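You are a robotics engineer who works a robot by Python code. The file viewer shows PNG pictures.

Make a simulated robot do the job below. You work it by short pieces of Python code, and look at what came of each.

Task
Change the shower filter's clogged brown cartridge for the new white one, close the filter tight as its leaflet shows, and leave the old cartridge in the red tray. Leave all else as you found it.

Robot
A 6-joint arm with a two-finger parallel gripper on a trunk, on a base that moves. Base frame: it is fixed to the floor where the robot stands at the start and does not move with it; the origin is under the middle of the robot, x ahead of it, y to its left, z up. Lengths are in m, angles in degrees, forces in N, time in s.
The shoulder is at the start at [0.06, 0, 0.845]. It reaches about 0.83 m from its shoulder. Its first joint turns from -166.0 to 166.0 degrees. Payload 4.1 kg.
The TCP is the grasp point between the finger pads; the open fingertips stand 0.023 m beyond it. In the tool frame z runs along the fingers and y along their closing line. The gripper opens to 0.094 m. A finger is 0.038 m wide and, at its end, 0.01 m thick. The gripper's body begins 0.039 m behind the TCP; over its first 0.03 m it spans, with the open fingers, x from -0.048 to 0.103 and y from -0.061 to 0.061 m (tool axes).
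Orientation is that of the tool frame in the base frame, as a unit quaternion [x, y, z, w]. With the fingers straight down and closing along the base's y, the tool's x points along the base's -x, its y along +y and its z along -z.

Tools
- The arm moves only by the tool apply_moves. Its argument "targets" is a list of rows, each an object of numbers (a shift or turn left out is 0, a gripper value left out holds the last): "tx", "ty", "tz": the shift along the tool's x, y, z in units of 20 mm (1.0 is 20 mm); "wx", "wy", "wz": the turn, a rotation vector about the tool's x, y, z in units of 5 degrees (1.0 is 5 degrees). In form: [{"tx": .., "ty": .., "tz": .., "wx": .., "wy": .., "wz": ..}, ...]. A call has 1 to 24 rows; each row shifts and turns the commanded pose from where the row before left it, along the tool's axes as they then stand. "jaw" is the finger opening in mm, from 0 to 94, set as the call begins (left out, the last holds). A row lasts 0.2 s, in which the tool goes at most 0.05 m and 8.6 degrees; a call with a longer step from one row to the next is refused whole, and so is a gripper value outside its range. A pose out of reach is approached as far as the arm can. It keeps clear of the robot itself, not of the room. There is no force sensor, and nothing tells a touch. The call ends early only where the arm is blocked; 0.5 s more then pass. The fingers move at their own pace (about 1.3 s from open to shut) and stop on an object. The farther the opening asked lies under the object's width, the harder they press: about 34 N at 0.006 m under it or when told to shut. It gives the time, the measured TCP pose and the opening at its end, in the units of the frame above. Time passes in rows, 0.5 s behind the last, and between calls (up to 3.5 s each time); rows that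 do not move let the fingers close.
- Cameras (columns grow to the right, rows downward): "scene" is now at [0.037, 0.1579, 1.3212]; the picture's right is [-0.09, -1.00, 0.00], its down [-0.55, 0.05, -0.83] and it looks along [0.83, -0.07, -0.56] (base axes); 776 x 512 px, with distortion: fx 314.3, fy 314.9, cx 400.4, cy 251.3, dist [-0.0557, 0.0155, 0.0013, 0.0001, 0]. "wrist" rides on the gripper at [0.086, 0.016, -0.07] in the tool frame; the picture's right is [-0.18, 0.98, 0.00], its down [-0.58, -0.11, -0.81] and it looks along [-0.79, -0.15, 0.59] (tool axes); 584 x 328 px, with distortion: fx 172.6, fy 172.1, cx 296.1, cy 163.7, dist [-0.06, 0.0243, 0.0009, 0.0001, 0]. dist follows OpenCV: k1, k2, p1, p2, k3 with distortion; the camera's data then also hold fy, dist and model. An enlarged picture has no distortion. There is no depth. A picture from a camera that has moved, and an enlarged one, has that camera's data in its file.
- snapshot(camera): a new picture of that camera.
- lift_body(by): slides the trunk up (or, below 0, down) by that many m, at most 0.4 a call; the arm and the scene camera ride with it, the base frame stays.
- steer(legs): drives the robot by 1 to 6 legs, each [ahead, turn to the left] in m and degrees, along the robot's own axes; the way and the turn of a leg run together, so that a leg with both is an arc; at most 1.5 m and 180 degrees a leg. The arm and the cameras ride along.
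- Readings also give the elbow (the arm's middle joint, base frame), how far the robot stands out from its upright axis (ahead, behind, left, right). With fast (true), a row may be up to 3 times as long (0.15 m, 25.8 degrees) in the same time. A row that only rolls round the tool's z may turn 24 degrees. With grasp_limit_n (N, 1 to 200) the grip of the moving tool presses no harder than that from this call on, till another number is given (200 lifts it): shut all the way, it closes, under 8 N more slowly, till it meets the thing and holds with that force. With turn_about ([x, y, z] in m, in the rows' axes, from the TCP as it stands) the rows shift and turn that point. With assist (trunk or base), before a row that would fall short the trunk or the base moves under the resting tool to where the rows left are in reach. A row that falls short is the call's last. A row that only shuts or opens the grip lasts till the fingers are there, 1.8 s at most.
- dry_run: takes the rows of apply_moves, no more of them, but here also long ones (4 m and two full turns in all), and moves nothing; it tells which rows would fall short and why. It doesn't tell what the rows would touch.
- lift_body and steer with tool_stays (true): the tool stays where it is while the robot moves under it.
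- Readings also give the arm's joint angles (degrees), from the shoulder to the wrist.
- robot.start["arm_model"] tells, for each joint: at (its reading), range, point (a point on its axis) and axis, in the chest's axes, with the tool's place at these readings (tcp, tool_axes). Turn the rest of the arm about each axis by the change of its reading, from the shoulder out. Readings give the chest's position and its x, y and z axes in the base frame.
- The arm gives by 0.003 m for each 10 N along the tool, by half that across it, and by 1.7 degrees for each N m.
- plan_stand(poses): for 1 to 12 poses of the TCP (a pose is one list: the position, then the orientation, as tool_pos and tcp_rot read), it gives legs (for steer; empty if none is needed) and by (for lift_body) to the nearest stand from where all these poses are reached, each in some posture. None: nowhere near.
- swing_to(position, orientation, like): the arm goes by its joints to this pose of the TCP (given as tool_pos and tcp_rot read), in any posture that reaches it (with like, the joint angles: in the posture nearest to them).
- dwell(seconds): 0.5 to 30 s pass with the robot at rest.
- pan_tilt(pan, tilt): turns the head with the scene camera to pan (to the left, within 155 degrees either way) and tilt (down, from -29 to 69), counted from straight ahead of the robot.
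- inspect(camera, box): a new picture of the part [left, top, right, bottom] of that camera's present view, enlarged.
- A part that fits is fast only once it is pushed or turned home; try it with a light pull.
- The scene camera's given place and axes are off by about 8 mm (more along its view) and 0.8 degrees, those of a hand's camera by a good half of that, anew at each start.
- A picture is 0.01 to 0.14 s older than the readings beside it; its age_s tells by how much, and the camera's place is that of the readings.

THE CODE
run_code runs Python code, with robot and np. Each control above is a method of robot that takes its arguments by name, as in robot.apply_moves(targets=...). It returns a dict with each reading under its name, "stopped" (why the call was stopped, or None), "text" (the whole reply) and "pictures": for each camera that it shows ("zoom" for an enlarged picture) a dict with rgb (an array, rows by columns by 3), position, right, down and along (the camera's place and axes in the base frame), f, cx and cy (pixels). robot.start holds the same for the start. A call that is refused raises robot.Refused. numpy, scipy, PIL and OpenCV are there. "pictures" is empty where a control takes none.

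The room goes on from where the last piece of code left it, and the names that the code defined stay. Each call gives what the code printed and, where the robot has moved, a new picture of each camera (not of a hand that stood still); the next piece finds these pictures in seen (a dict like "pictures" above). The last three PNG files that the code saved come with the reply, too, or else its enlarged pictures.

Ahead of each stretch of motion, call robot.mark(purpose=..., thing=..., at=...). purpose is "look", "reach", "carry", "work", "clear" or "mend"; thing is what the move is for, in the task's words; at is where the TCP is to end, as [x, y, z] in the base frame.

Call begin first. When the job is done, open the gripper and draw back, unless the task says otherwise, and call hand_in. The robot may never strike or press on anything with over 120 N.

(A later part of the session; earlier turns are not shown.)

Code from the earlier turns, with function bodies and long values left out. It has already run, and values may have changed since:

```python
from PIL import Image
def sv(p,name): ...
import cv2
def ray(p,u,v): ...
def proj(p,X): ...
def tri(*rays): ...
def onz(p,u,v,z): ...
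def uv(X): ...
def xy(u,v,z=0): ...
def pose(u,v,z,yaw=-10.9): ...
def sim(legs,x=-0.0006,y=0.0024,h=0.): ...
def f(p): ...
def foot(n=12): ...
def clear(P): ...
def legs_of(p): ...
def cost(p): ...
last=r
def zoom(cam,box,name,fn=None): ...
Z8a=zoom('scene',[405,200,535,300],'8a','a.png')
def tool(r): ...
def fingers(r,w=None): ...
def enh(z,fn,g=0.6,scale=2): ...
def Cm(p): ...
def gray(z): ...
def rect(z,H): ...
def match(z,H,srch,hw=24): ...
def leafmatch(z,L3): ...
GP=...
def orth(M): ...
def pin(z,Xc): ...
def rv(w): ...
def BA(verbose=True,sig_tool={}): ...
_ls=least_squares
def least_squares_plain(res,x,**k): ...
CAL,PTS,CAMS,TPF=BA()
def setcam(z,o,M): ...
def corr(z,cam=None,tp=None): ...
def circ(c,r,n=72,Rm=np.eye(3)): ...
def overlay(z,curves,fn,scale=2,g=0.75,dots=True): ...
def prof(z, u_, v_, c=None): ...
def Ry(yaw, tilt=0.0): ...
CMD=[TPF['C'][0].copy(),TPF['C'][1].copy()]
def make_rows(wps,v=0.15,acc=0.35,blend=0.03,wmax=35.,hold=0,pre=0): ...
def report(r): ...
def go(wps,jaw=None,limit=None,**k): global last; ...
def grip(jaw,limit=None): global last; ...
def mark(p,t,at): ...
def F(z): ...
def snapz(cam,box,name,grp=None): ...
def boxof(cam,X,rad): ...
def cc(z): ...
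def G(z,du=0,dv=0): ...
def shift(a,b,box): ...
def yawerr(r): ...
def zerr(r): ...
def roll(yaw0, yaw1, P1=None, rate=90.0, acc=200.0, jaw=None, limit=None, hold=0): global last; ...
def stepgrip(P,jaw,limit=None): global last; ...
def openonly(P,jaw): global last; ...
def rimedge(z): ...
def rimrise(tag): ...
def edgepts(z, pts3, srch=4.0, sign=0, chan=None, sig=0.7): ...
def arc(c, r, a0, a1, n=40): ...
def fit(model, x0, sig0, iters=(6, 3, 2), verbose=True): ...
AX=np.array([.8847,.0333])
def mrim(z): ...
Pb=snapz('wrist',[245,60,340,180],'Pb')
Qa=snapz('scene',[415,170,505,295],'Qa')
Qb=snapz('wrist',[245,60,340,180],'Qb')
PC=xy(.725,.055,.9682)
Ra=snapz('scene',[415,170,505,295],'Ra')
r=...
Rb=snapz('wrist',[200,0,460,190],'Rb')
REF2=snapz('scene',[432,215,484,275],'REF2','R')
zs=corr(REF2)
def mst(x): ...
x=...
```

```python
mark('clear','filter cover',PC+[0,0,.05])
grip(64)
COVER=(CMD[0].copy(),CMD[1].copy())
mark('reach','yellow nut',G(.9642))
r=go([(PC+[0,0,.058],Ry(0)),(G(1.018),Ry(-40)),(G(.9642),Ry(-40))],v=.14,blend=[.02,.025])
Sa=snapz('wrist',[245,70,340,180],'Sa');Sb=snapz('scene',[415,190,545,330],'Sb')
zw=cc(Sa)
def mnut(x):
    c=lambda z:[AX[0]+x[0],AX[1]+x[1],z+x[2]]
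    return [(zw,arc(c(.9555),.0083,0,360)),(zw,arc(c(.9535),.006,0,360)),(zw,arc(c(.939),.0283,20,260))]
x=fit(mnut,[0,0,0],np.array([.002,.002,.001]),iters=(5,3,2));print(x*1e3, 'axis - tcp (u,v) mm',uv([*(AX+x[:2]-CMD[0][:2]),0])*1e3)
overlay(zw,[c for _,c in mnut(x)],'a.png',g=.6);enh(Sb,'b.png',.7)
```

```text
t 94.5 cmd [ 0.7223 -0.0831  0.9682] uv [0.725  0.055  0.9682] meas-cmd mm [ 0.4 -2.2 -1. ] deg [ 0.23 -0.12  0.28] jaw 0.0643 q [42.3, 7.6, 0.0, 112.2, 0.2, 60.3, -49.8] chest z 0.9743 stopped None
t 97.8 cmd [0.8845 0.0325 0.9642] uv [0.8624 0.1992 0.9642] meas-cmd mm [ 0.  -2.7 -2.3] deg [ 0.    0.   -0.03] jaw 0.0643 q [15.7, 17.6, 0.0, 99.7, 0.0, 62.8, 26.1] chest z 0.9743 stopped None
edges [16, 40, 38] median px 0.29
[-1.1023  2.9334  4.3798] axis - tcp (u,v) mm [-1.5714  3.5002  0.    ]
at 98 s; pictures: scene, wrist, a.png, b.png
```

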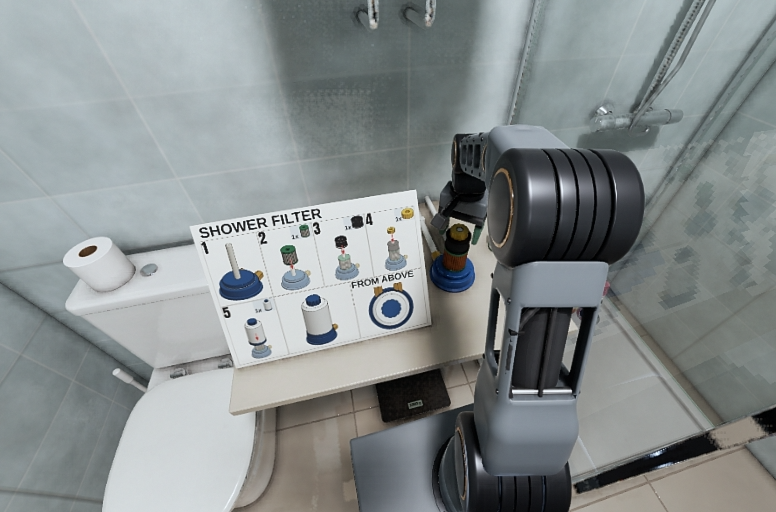

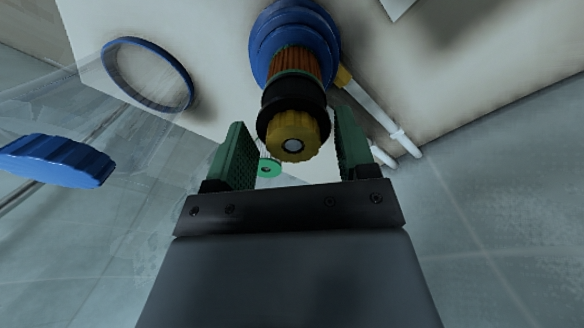

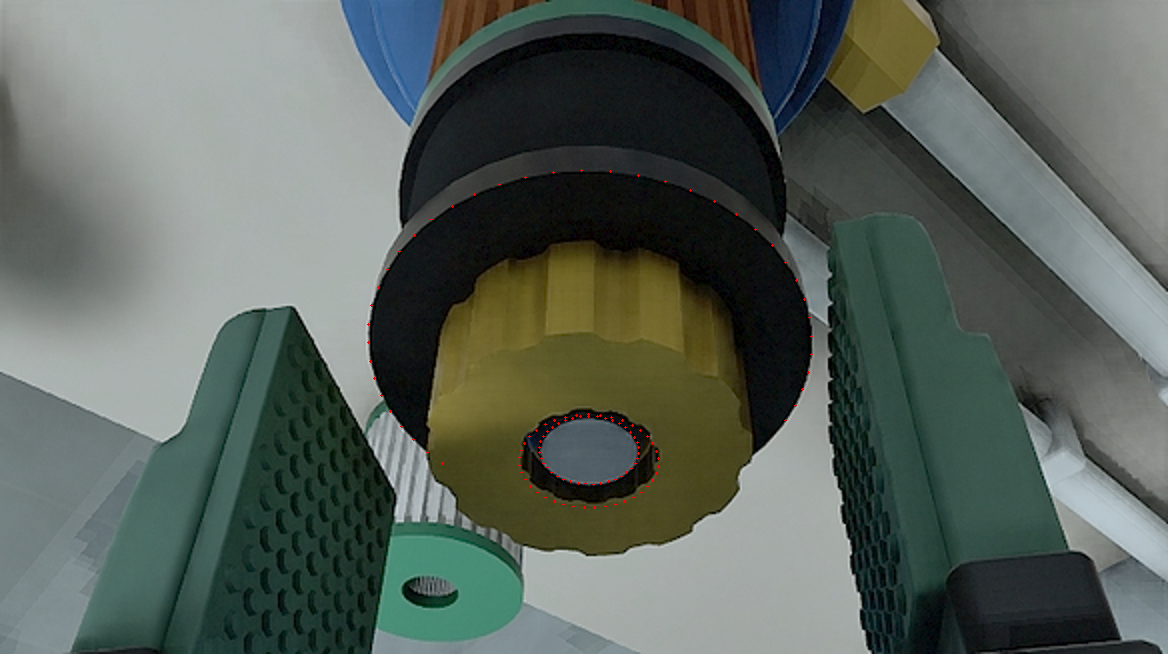

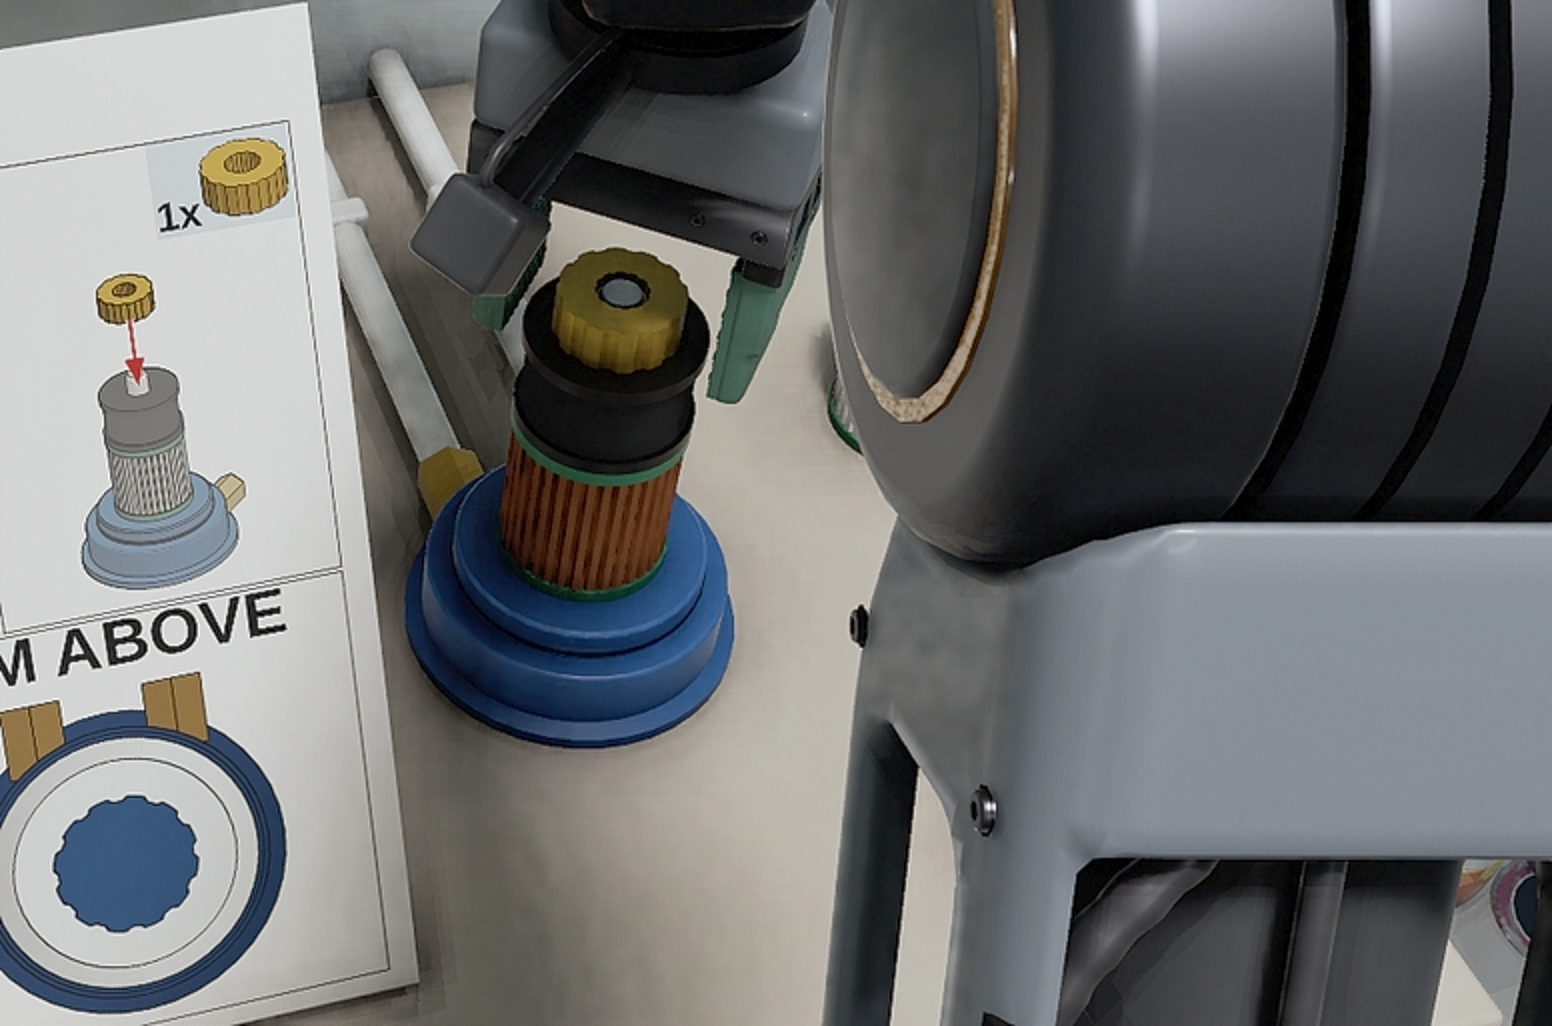

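```python
SCAM=CAMS['C','scene']
def cs(z): return setcam(z,*SCAM)
GE=np.array([0.0186,0.0007,0.0001,-0.0278,0.0261,-0.048,0.0393,0.0216])
print(Sb['position'],Z8a['position'],Sb['along'])
Sc=snapz('wrist',[235,0,355,170],'Sc')
def wcam(z,d,w=(0,0,0)): return corr(z,tp=(z['tp'][0]+d,rv(w)@z['tp'][1]))
def stat(z,yaw,which):
    a=180+yaw;c=lambda h:[*AX,h];o=[]
    if 'flange' in which: o+=[(z,arc(c(.8001),.0578,a-95,a+95))]
    if 'spacer' in which: o+=[(z,arc(c(.939),.0283,a-110,a+110))]
    if 'rod' in which: o+=[(z,arc(c(.9535),.006,0,360))]
    if 'cartb' in which: o+=[(z,arc(c(.8412),.0283,a-70,a+70))]
    if 'cartt' in which: o+=[(z,arc(c(.9032),.0283,a-70,a+70))]
    return o
def m(x): return stat(wcam(Sc,x[:3],x[3:6]),-40,['flange','cartb','cartt'])+stat(wcam(Sa,x[:3],x[3:6]),-40,['spacer','rod'])
x=fit(m,[0,-.002,-.002,0,0,0],np.array([.002,.002,.002,.002,.002,.002]),iters=(4,2,2));print('tool offset mm',x*1e3)
overlay(wcam(Sc,x[:3],x[3:6]),[c for _,c in m(x)],'a.png',g=.6)
for d in (np.zeros(3),x[:3]):
    print(2*proj(cs(Sb),[CMD[0]+d+CMD[1]@GP[n](GE) for n in ('s1m','s2m')]).ravel())
Sd=snapz('scene',[440,205,492,255],'Sd');overlay(cs(Sd),[np.array([CMD[0]+x[:3]+CMD[1]@GP[n](GE) for n in ('s1m','s2m','s1p','s2p')])],'b.png',g=.5)
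```

```text
[0.4695 0.3649 1.433 ] [0.4695 0.3649 1.433 ] [ 0.6453 -0.2892 -0.7071]
edges [26, 33, 35, 40, 40] median px 0.26
tool offset mm [ 1.1683 -2.9654 -4.4289  5.1506  4.3191 -0.0148]
[756.1059 234.7902 694.2188 216.4819]
[759.9971 241.5455 698.5377 223.3144]
at 98 s; pictures: a.png, b.png
```

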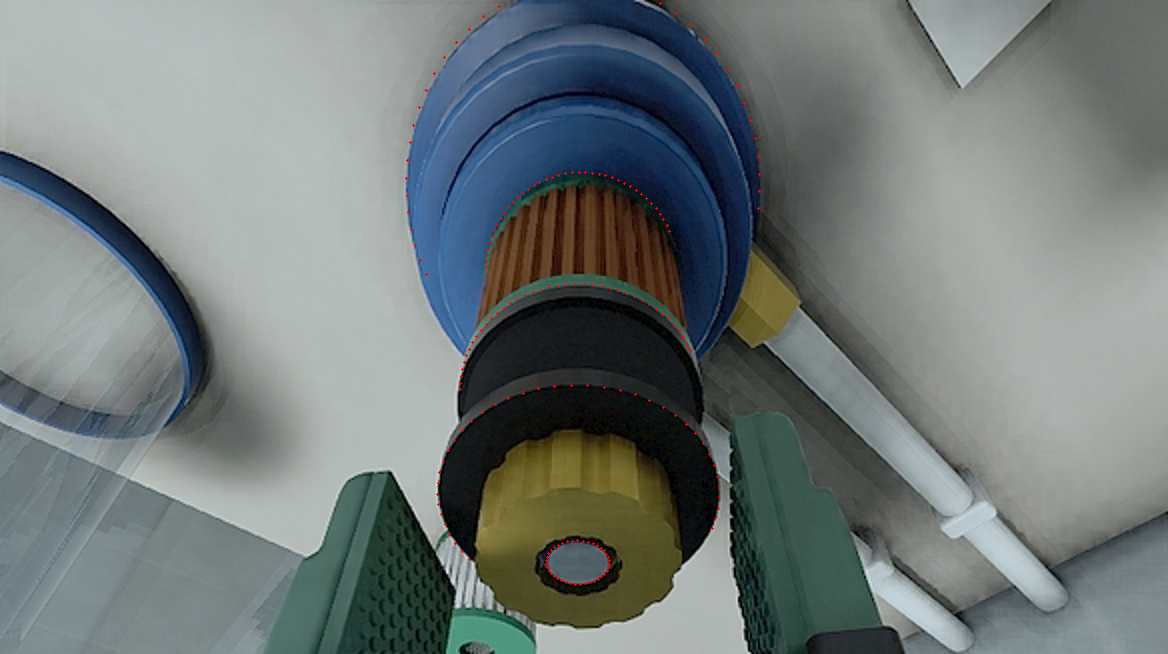

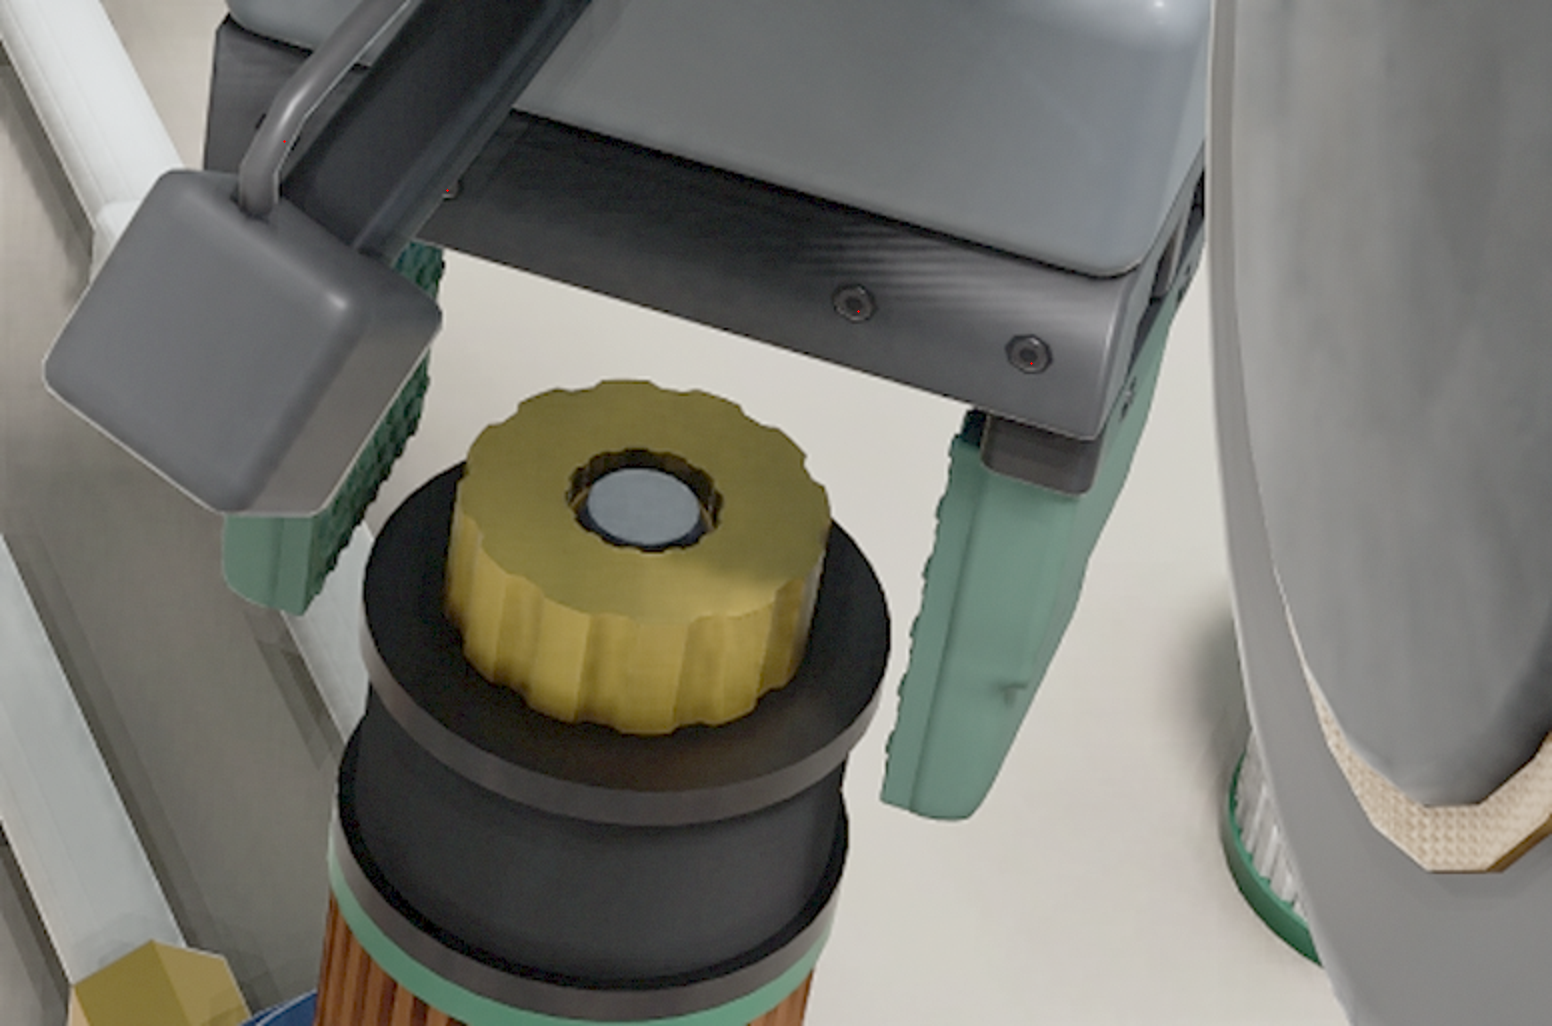

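```python
def fit2(model,x0,sig0,extra=None,iters=(4,2,2)):
    x0=np.array(x0,float);x=x0.copy()
    for sr in iters:
        E=[edgepts(z,c,sr) for z,c in model(x)]
        def res(x):
            r=[]
            for (z,c),e in zip(model(x),E):
                if not e: continue
                q=proj(z,c)[[a[0] for a in e]];rr=np.einsum('ij,ij->i',q-np.array([a[1] for a in e]),np.array([a[2] for a in e]))
                rr=np.sign(rr)*np.sqrt(np.log1p((rr/.7)**2))*.7
                r.append(rr/.5*np.sqrt(6/max(6,len(e))))
            return np.concatenate(r+[(x-x0)/sig0]+([extra(x)] if extra else []))
        x=x+_ls(lambda d:res(x+d*1e-3),np.zeros(len(x)),method='lm').x*1e-3
    return x
def ex(x):
    P=[CMD[0]+x[:3]+rv(x[3:6])@CMD[1]@GP[n](GE) for n in ('s1m','s2m')]
    return ((proj(cs(Sd),P)-(np.array([[1028,354],[853,303]])+.5)/2+.5)/.7).ravel()
d0=np.array(last['tool_pos'])-CMD[0]
x=fit2(m,[*d0,0,0,0],np.array([.001,.001,.001,.003,.003,.003]),ex);print('offset',x*1e3,ex(x))
tgt=np.array([*AX,.9645]);newc=tgt-x[:3];print((newc-CMD[0])*1e3)
go([(newc,)],jaw=60,v=.02)
Sa=snapz('wrist',[245,70,340,180],'Sa');Sc=snapz('wrist',[235,0,355,170],'Sc');Sd=snapz('scene',[440,205,492,255],'Sd')
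d0=np.array(last['tool_pos'])-CMD[0]
x2=fit2(m,[*d0,0,0,0],np.array([.001,.001,.001,.003,.003,.003]));print('offset',x2*1e3,'tcp - axis',(CMD[0]+x2[:3]-tgt)*1e3)
overlay(cs(Sd),[np.array([CMD[0]+x2[:3]+rv(x2[3:6])@CMD[1]@GP[n](GE) for n in ('s1m','s2m','s1p','s2p')])],'b.png',g=.5)
```

```text
offset [ 0.7253 -2.0488 -2.7328  0.0617  2.822  -2.4151] [ 0.1569  0.0474  1.0074 -0.2836]
[-0.5043  2.8496  3.0328]
t 98.8 cmd [0.884  0.0353 0.9672] uv [0.8613 0.2019 0.9672] meas-cmd mm [-0.2 -1.2 -2.6] deg [ 0.    0.   -0.03] jaw 0.0603 q [15.3, 17.1, 0.0, 100.0, 0.0, 63.0, 26.4] chest z 0.9743 stopped None
offset [ 0.8639 -2.3558 -4.7937  2.391   4.1992 -0.0031] tcp - axis [ 0.1386 -0.307  -2.0608]
at 99 s; pictures: scene, wrist, b.png
```

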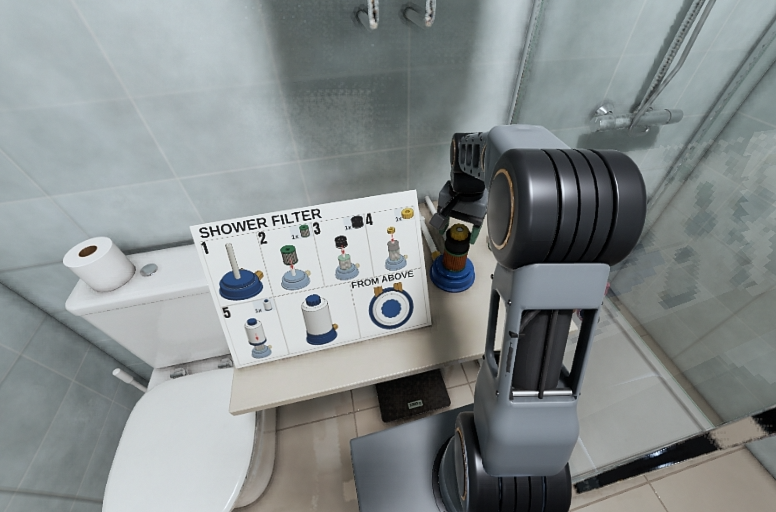

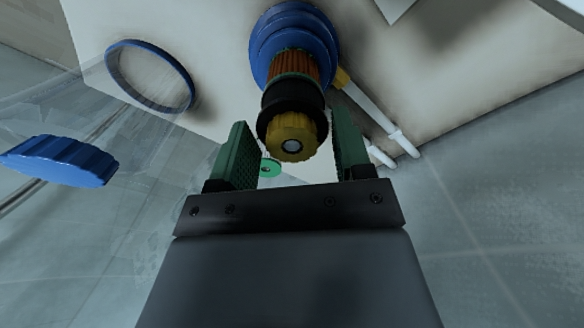

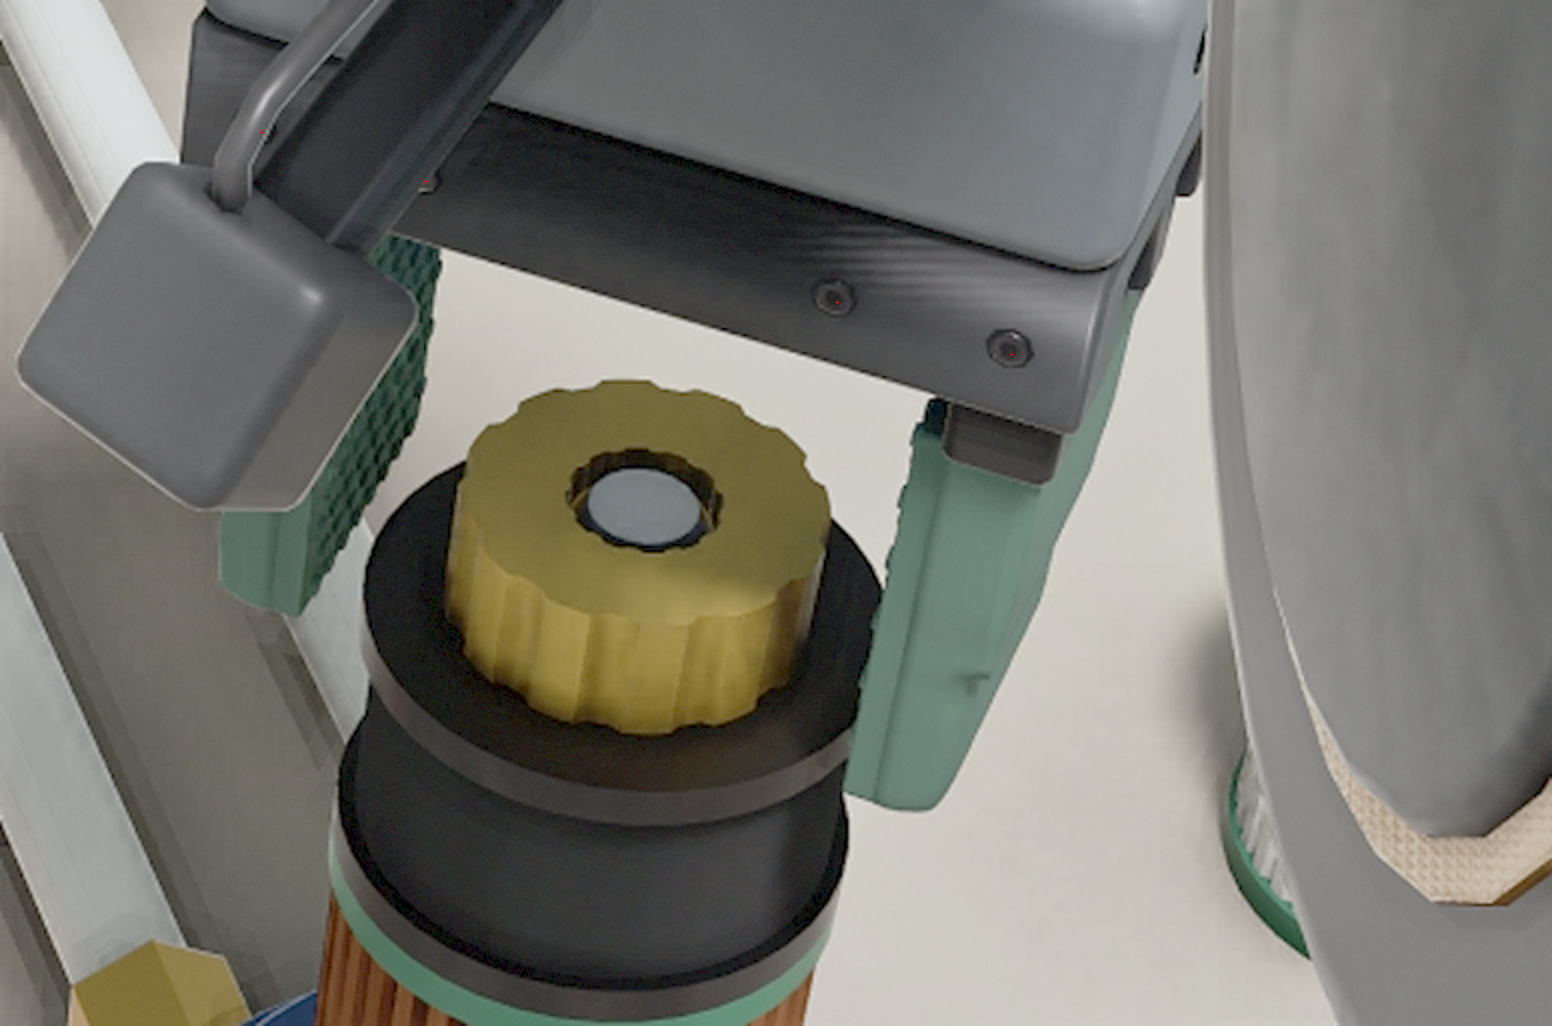

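```python
def ex(x):
    P=[CMD[0]+x[:3]+rv(x[3:6])@CMD[1]@GP[n](GE) for n in ('s1m','s2m')]
    return ((proj(cs(Sd),P)-(np.array([[1009,348],[833,298]])+.5)/2+.5)/.7).ravel()
x=fit2(m,[*d0,0,0,0],np.array([.001,.001,.001,.003,.003,.003]),ex);print('offset',x*1e3,'tcp',CMD[0]+x[:3])
assert CMD[0][2]+x[2]-.023>.9398
mark('work','yellow nut',CMD[0]+[0,0,.004])
grip(0)
N0=CMD[0].copy()
Ta=snapz('wrist',[245,70,340,180],'Ta');Tb=snapz('scene',[440,205,492,255],'Tb')
if last['gripper_width']<.042:
    roll(-40,5,N0+[0,0,.0035],rate=45)
Tc=snapz('wrist',[245,70,340,180],'Tc');Td=snapz('scene',[440,205,492,255],'Td')
def side(zs,box,fn,sc=3,g=.55):
    x0,y0,x1,y1=box;A=np.concatenate([cv2.resize(z['rgb'][y0:y1,x0:x1],None,fx=sc,fy=sc,interpolation=cv2.INTER_CUBIC) for z in zs],1)
    Image.fromarray((255*(A/255.)**g).astype(np.uint8)).save(fn)
side([Ta,Tc],(150,40,440,320),'a.png',2.6);side([Tb,Td],(130,130,520,480),'b.png',2)
```

```text
offset [ 0.961  -2.0466 -4.3715  1.1331  6.8574  0.6601] tcp [0.8849 0.0333 0.9629]
t 100.2 cmd [0.884  0.0353 0.9672] uv [0.8613 0.2019 0.9672] meas-cmd mm [-0.3 -1.3 -2.7] deg [-0.1   0.05 -0.03] jaw 0.0385 q [15.3, 17.1, 0.0, 100.0, -0.1, 63.0, 26.5] chest z 0.9743 stopped None
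t 101.9 cmd [0.884  0.0353 0.9707] uv [0.8613 0.2019 0.9707] meas-cmd mm [-0.5 -2.3 -4.9] deg [ 0.01  0.23 -0.29] jaw 0.0385 q [15.3, 17.1, 0.0, 99.9, -0.2, 63.1, -18.3] chest z 0.9749 stopped None
at 102 s; pictures: scene, wrist, a.png, b.png
```

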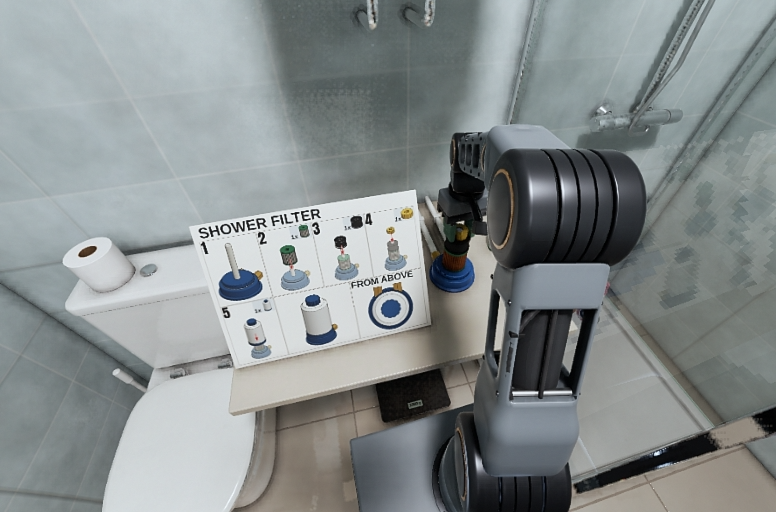

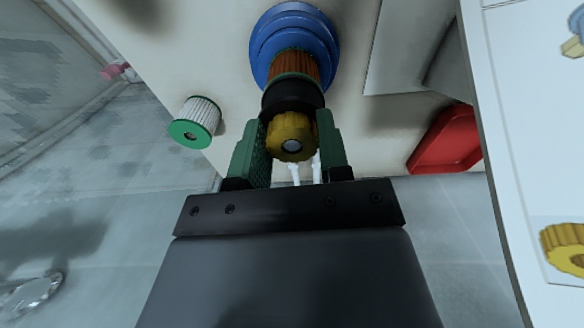

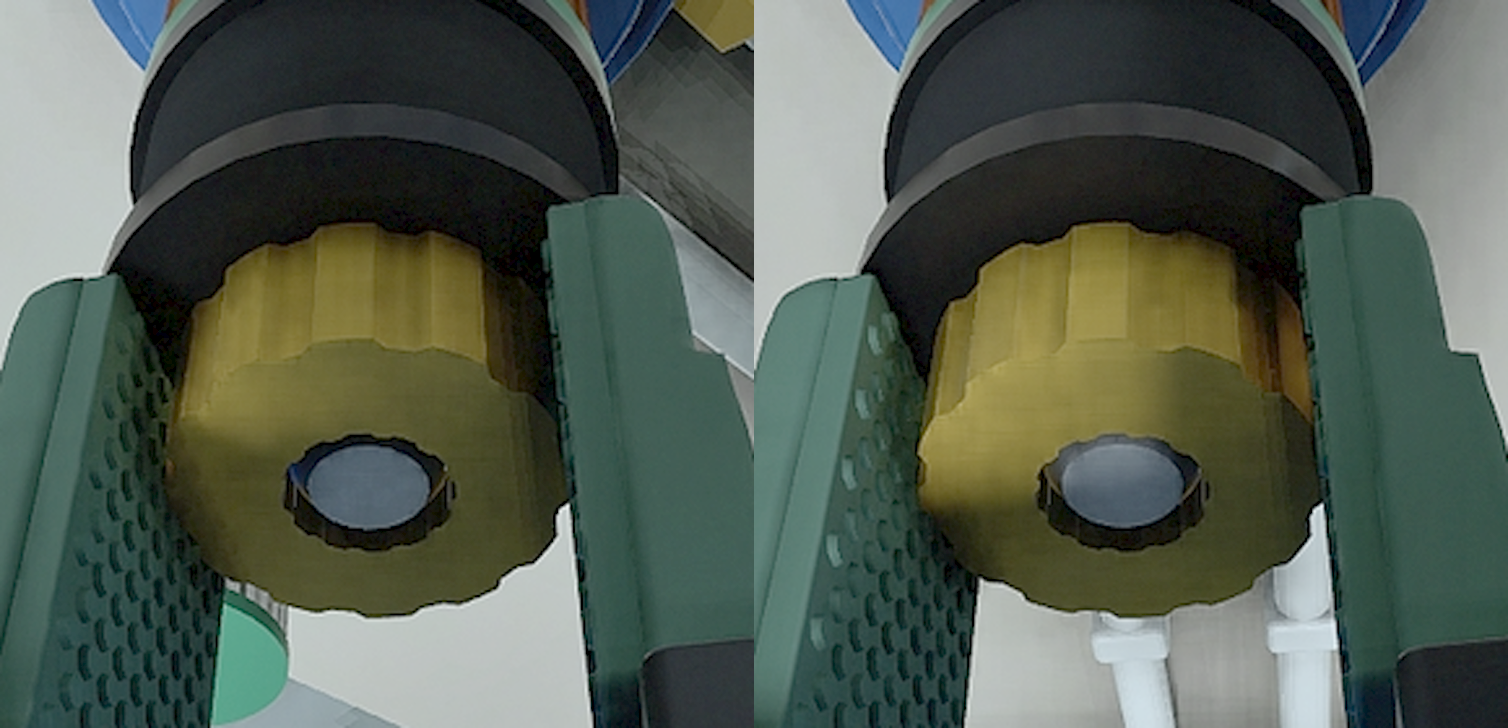

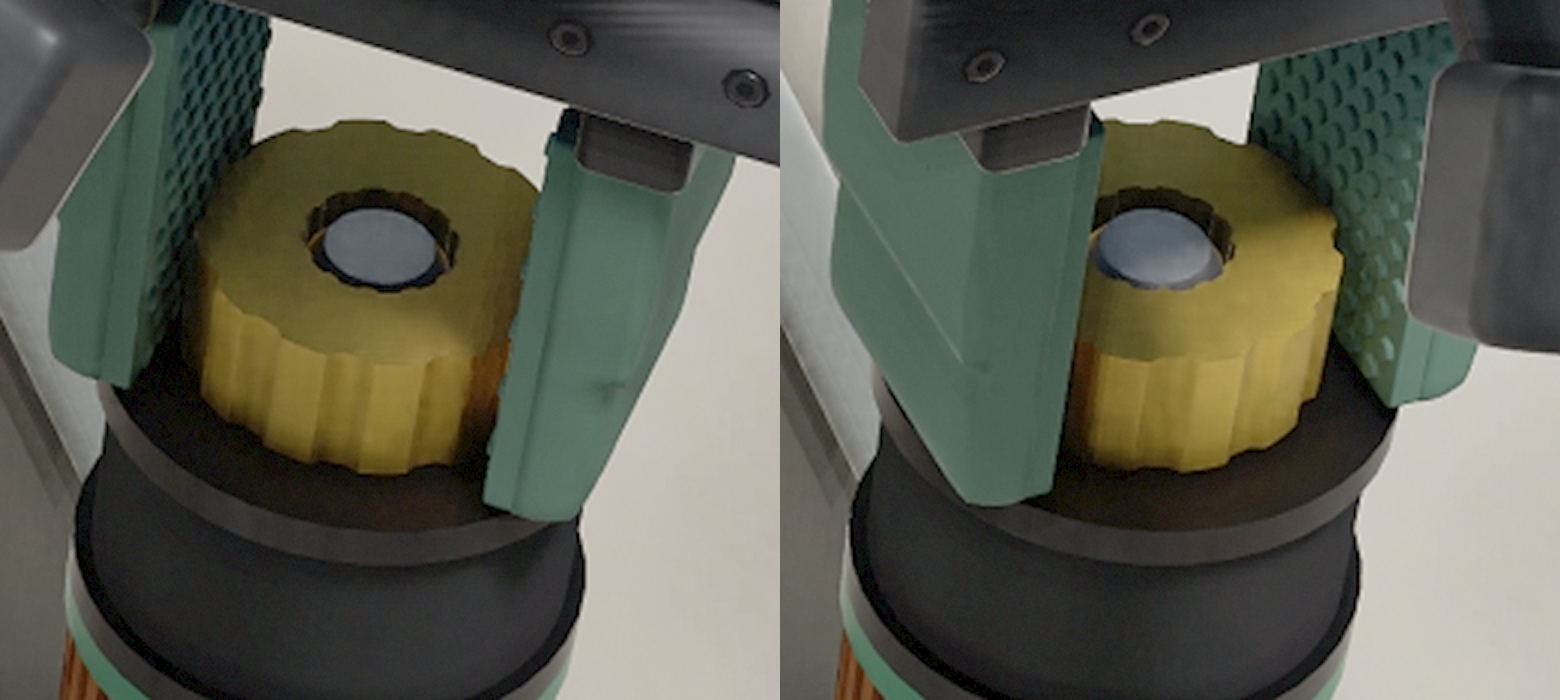

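```python
NT=45
def nutrise(tag):
    z=snapz('scene',[432,215,484,275],tag);w=snapz('wrist',[245,70,340,180],tag+'w')
    print('spacer from hand',shift(Ta,w,(230,70,350,105)),'nut in hand',shift(Ta,w,(240,120,340,165)))
    return z,w
roll(5,154,N0+[0,0,.0055],rate=70);NT+=149
Ua,Ub=nutrise('Ua')
side([Ta,Ub],(150,40,440,320),'a.png',2.6);side([REF2,Ua],(230,20,570,300),'b.png',2.2)
```

```text
t 104.8 cmd [0.884  0.0353 0.9727] uv [0.8613 0.2019 0.9727] meas-cmd mm [ 0.5 -3.4 -5.5] deg [-0.29 -0.14 -0.19] jaw 0.0385 q [15.3, 17.0, 0.0, 99.8, -0.2, 62.9, -167.3] chest z 0.9756 stopped None
spacer from hand [-0.05 -2.75  0.73] nut in hand [0.31 0.32 0.97]
at 105 s; pictures: scene, wrist, a.png, b.png
```

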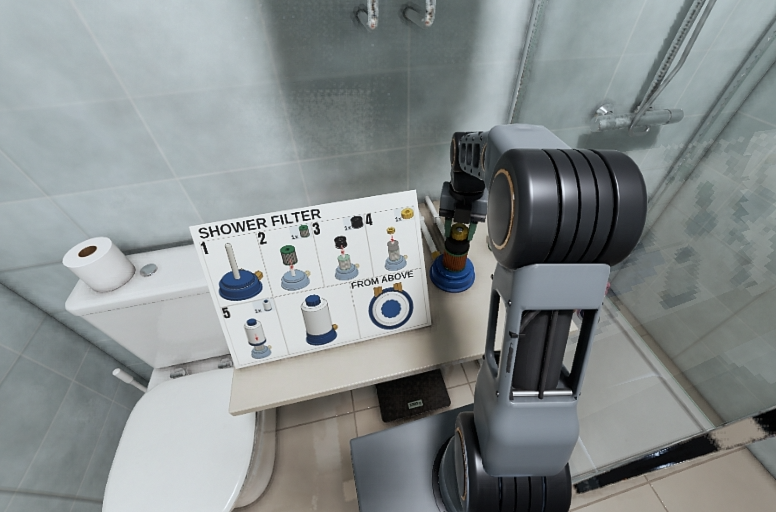

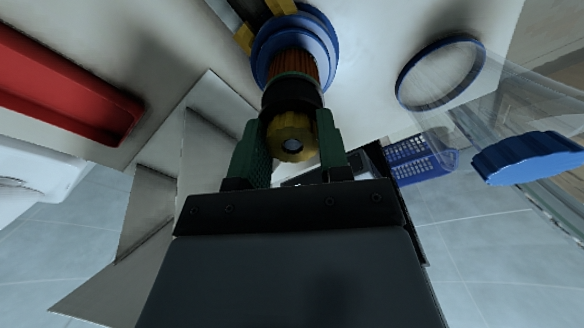

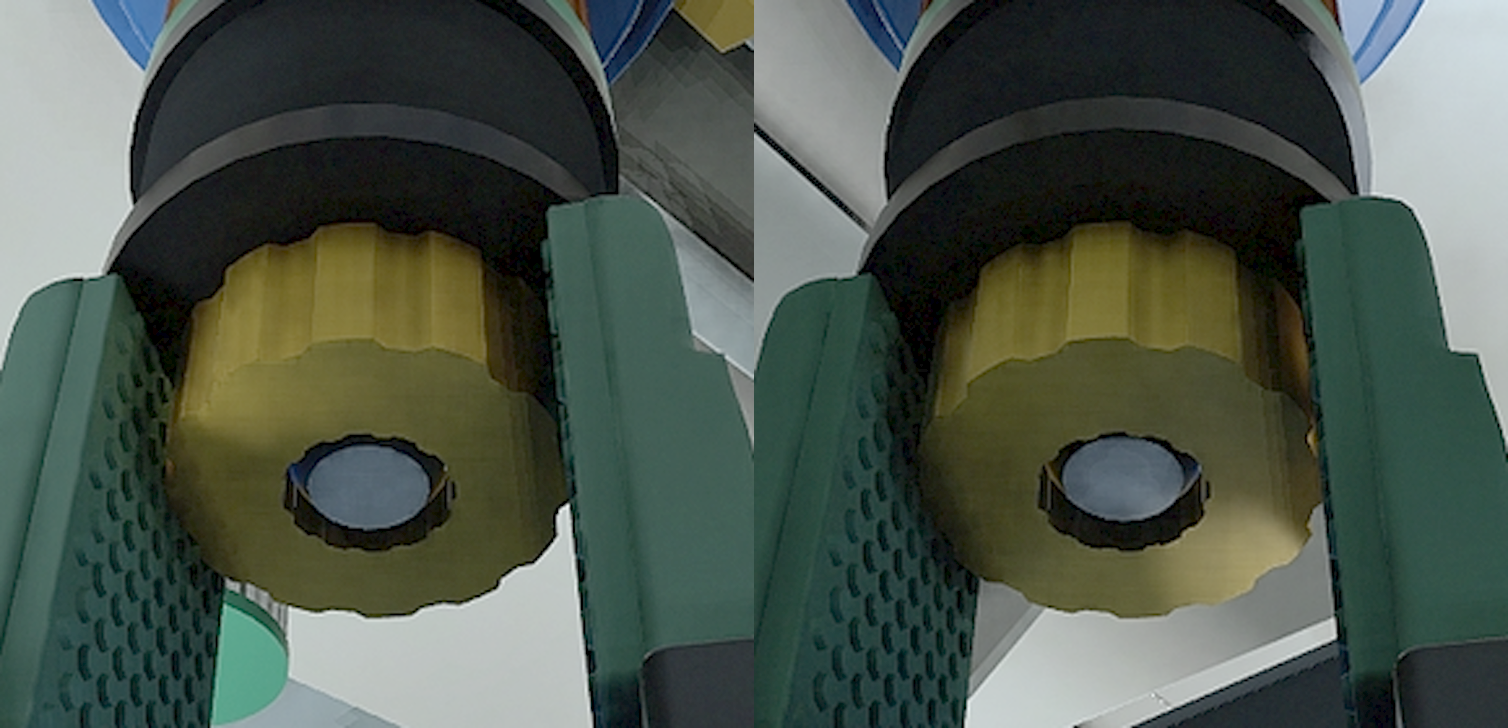

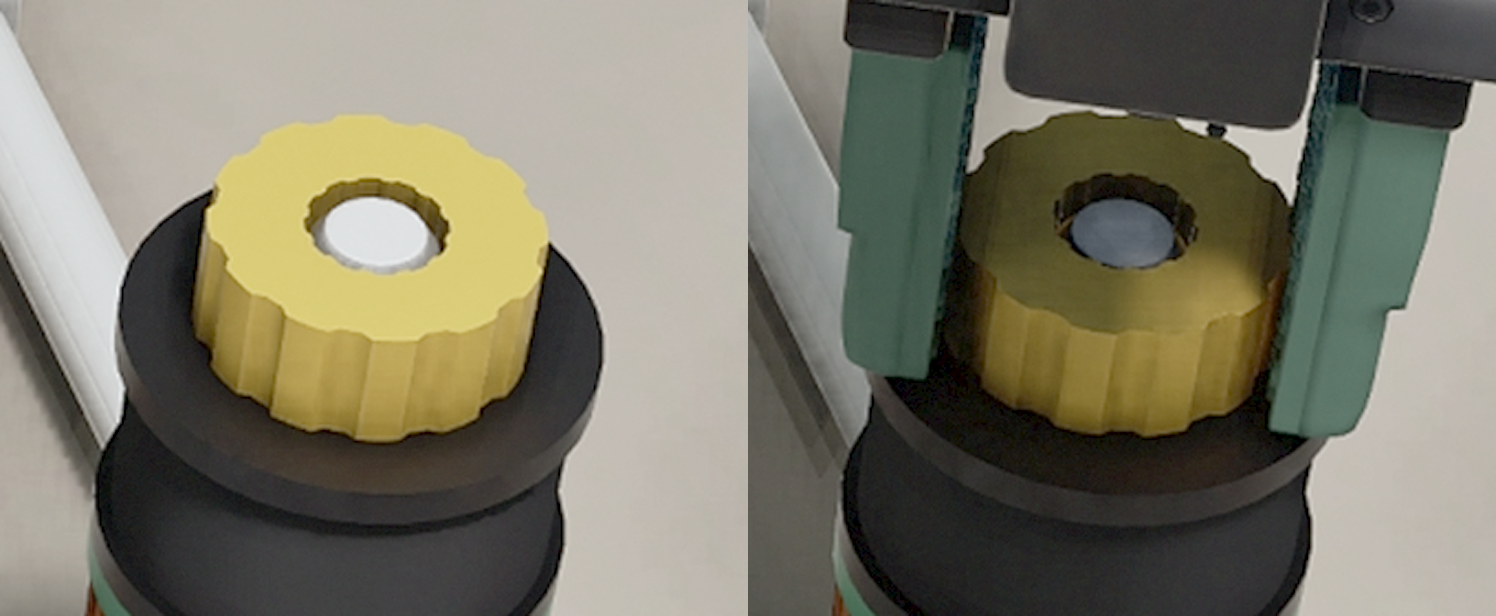

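```python
PIT=.0023
def nstroke(pull=.0042):
    global NT
    h=NT/360*PIT
    openonly(N0+[0,0,h],54)
    roll(154,-40)
    grip(0)
    w0=snapz('wrist',[245,70,340,180],'tmp')
    roll(-40,154,N0+[0,0,h+194/360*PIT+pull],rate=70);NT+=194
    z,w=nutrise('Ua');print(NT,'slip in hand',shift(w0,w,(240,120,340,165)))
    side([w0,w],(150,40,440,320),'a.png',2.6);side([REF2,z],(230,20,570,300),'b.png',2.2)
nstroke()
```

```text
t 105.6 cmd [0.884  0.0353 0.9685] uv [0.8613 0.2019 0.9685] meas-cmd mm [-0.6 -0.1 -1.7] deg [-0.11  0.04  0.43] jaw 0.0533 q [15.2, 16.8, 0.0, 99.9, -0.1, 63.3, -167.7] chest z 0.9746 stopped None
t 108.8 cmd [0.884  0.0353 0.9685] uv [0.8613 0.2019 0.9685] meas-cmd mm [ 0.   0.1 -2.5] deg [-0.16  0.2  -0.03] jaw 0.0533 q [15.1, 17.0, 0.0, 99.8, -0.2, 63.3, 26.7] chest z 0.9745 stopped None
t 110.0 cmd [0.884  0.0353 0.9685] uv [0.8613 0.2019 0.9685] meas-cmd mm [-1.7 -1.  -0.9] deg [-0.16  0.2  -0.13] jaw 0.0383 q [15.2, 17.0, 0.0, 99.8, -0.2, 63.3, 26.7] chest z 0.9745 stopped None
t 113.6 cmd [0.884  0.0353 0.9739] uv [0.8613 0.2019 0.9739] meas-cmd mm [ 0.2 -2.9 -6.3] deg [-0.25 -0.04 -0.19] jaw 0.0379 q [15.3, 16.9, 0.0, 99.6, -0.3, 63.3, -167.3] chest z 0.975 stopped None
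spacer from hand [ 0.16 -5.92  0.73] nut in hand [ 7.94 -4.24  0.87]
388 slip in hand [-0.88 -1.57  0.97]
at 114 s; pictures: scene, wrist, a.png, b.png
```

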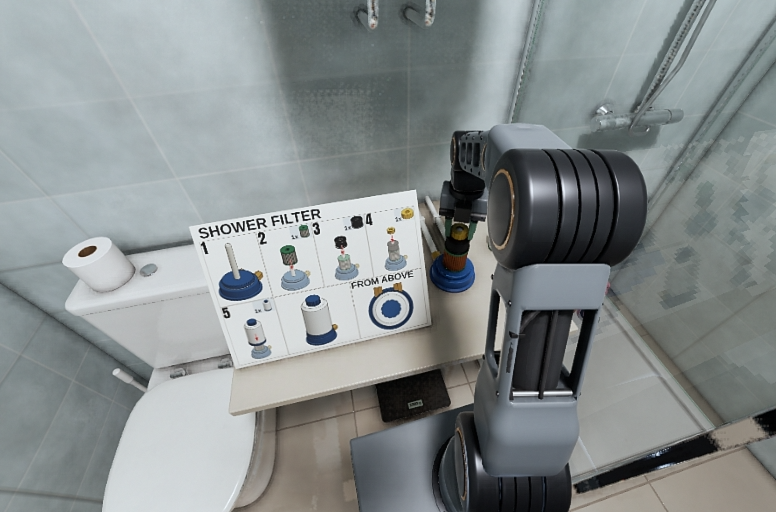

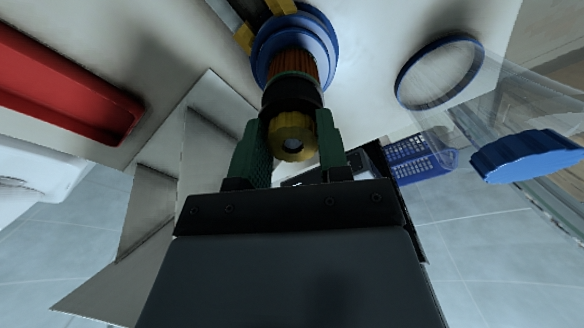

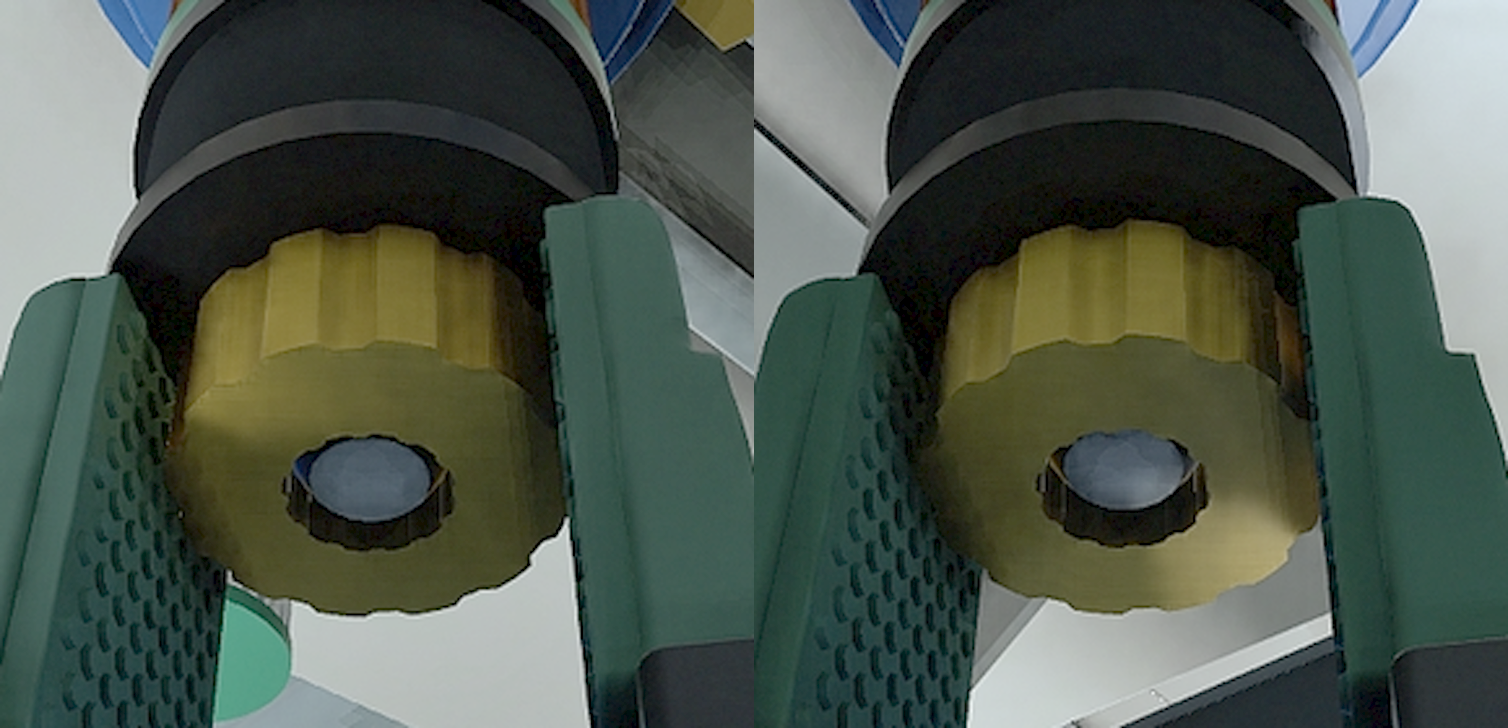

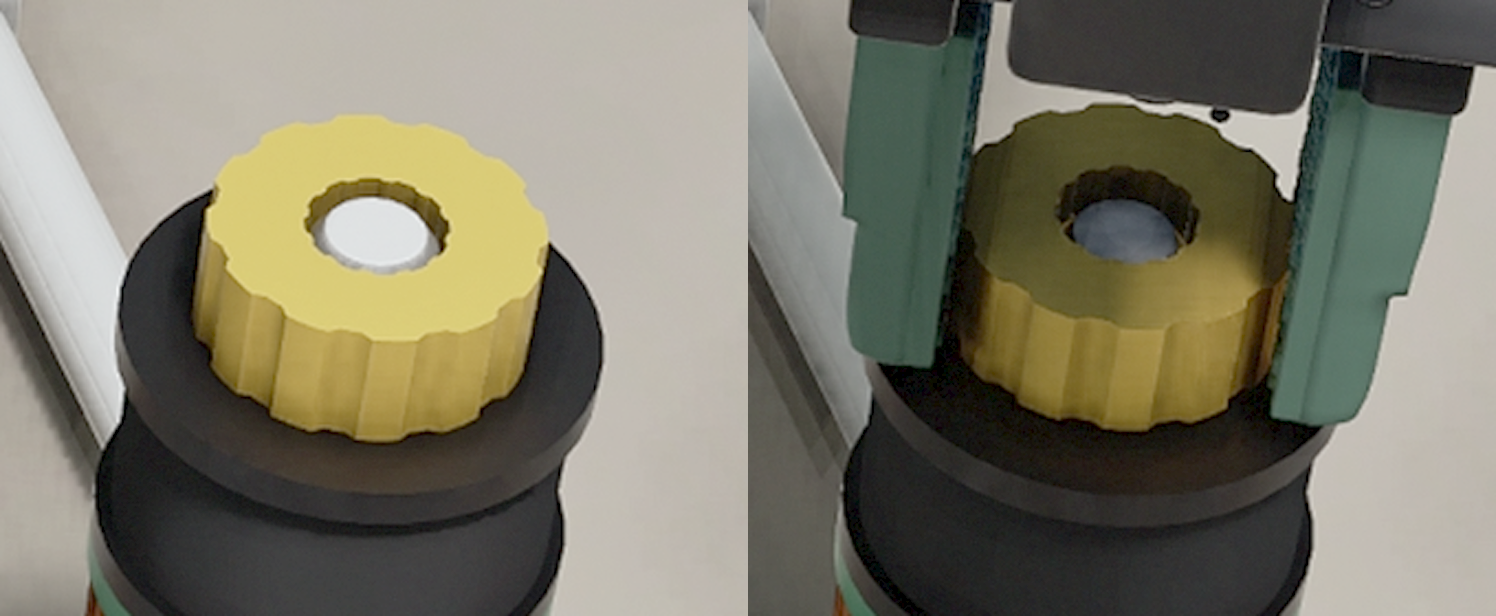

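```python
PIT=.002
nstroke()
```

```text
t 114.3 cmd [0.884  0.0353 0.9694] uv [0.8613 0.2019 0.9694] meas-cmd mm [-0.5 -0.3 -0.2] deg [-0.25 -0.04  0.43] jaw 0.0541 q [15.1, 16.7, 0.0, 99.8, -0.3, 63.3, -167.6] chest z 0.9752 stopped None
t 117.5 cmd [0.884  0.0353 0.9694] uv [0.8613 0.2019 0.9694] meas-cmd mm [ 0.6 -1.9 -0.6] deg [-0.1   0.05  0.08] jaw 0.0541 q [15.3, 17.0, 0.0, 99.5, 0.0, 63.6, 26.5] chest z 0.9751 stopped None
t 118.6 cmd [0.884  0.0353 0.9694] uv [0.8613 0.2019 0.9694] meas-cmd mm [-0.2 -1.8 -1. ] deg [-0.05  0.15  0.23] jaw 0.0362 q [15.2, 16.9, 0.0, 99.6, -0.1, 63.6, 26.3] chest z 0.9751 stopped None
t 122.2 cmd [0.884  0.0353 0.9747] uv [0.8613 0.2019 0.9747] meas-cmd mm [ 2.6 -3.4 -4.6] deg [-0.18 -0.18  0.28] jaw 0.0362 q [15.4, 16.8, 0.0, 99.4, -0.2, 63.4, -167.8] chest z 0.9742 stopped None
spacer from hand [ 0.47 -9.8   0.7 ] nut in hand [ 3.   -5.88  0.96]
582 slip in hand [ 0.37 -0.22  0.98]
at 122 s; pictures: scene, wrist, a.png, b.png
```

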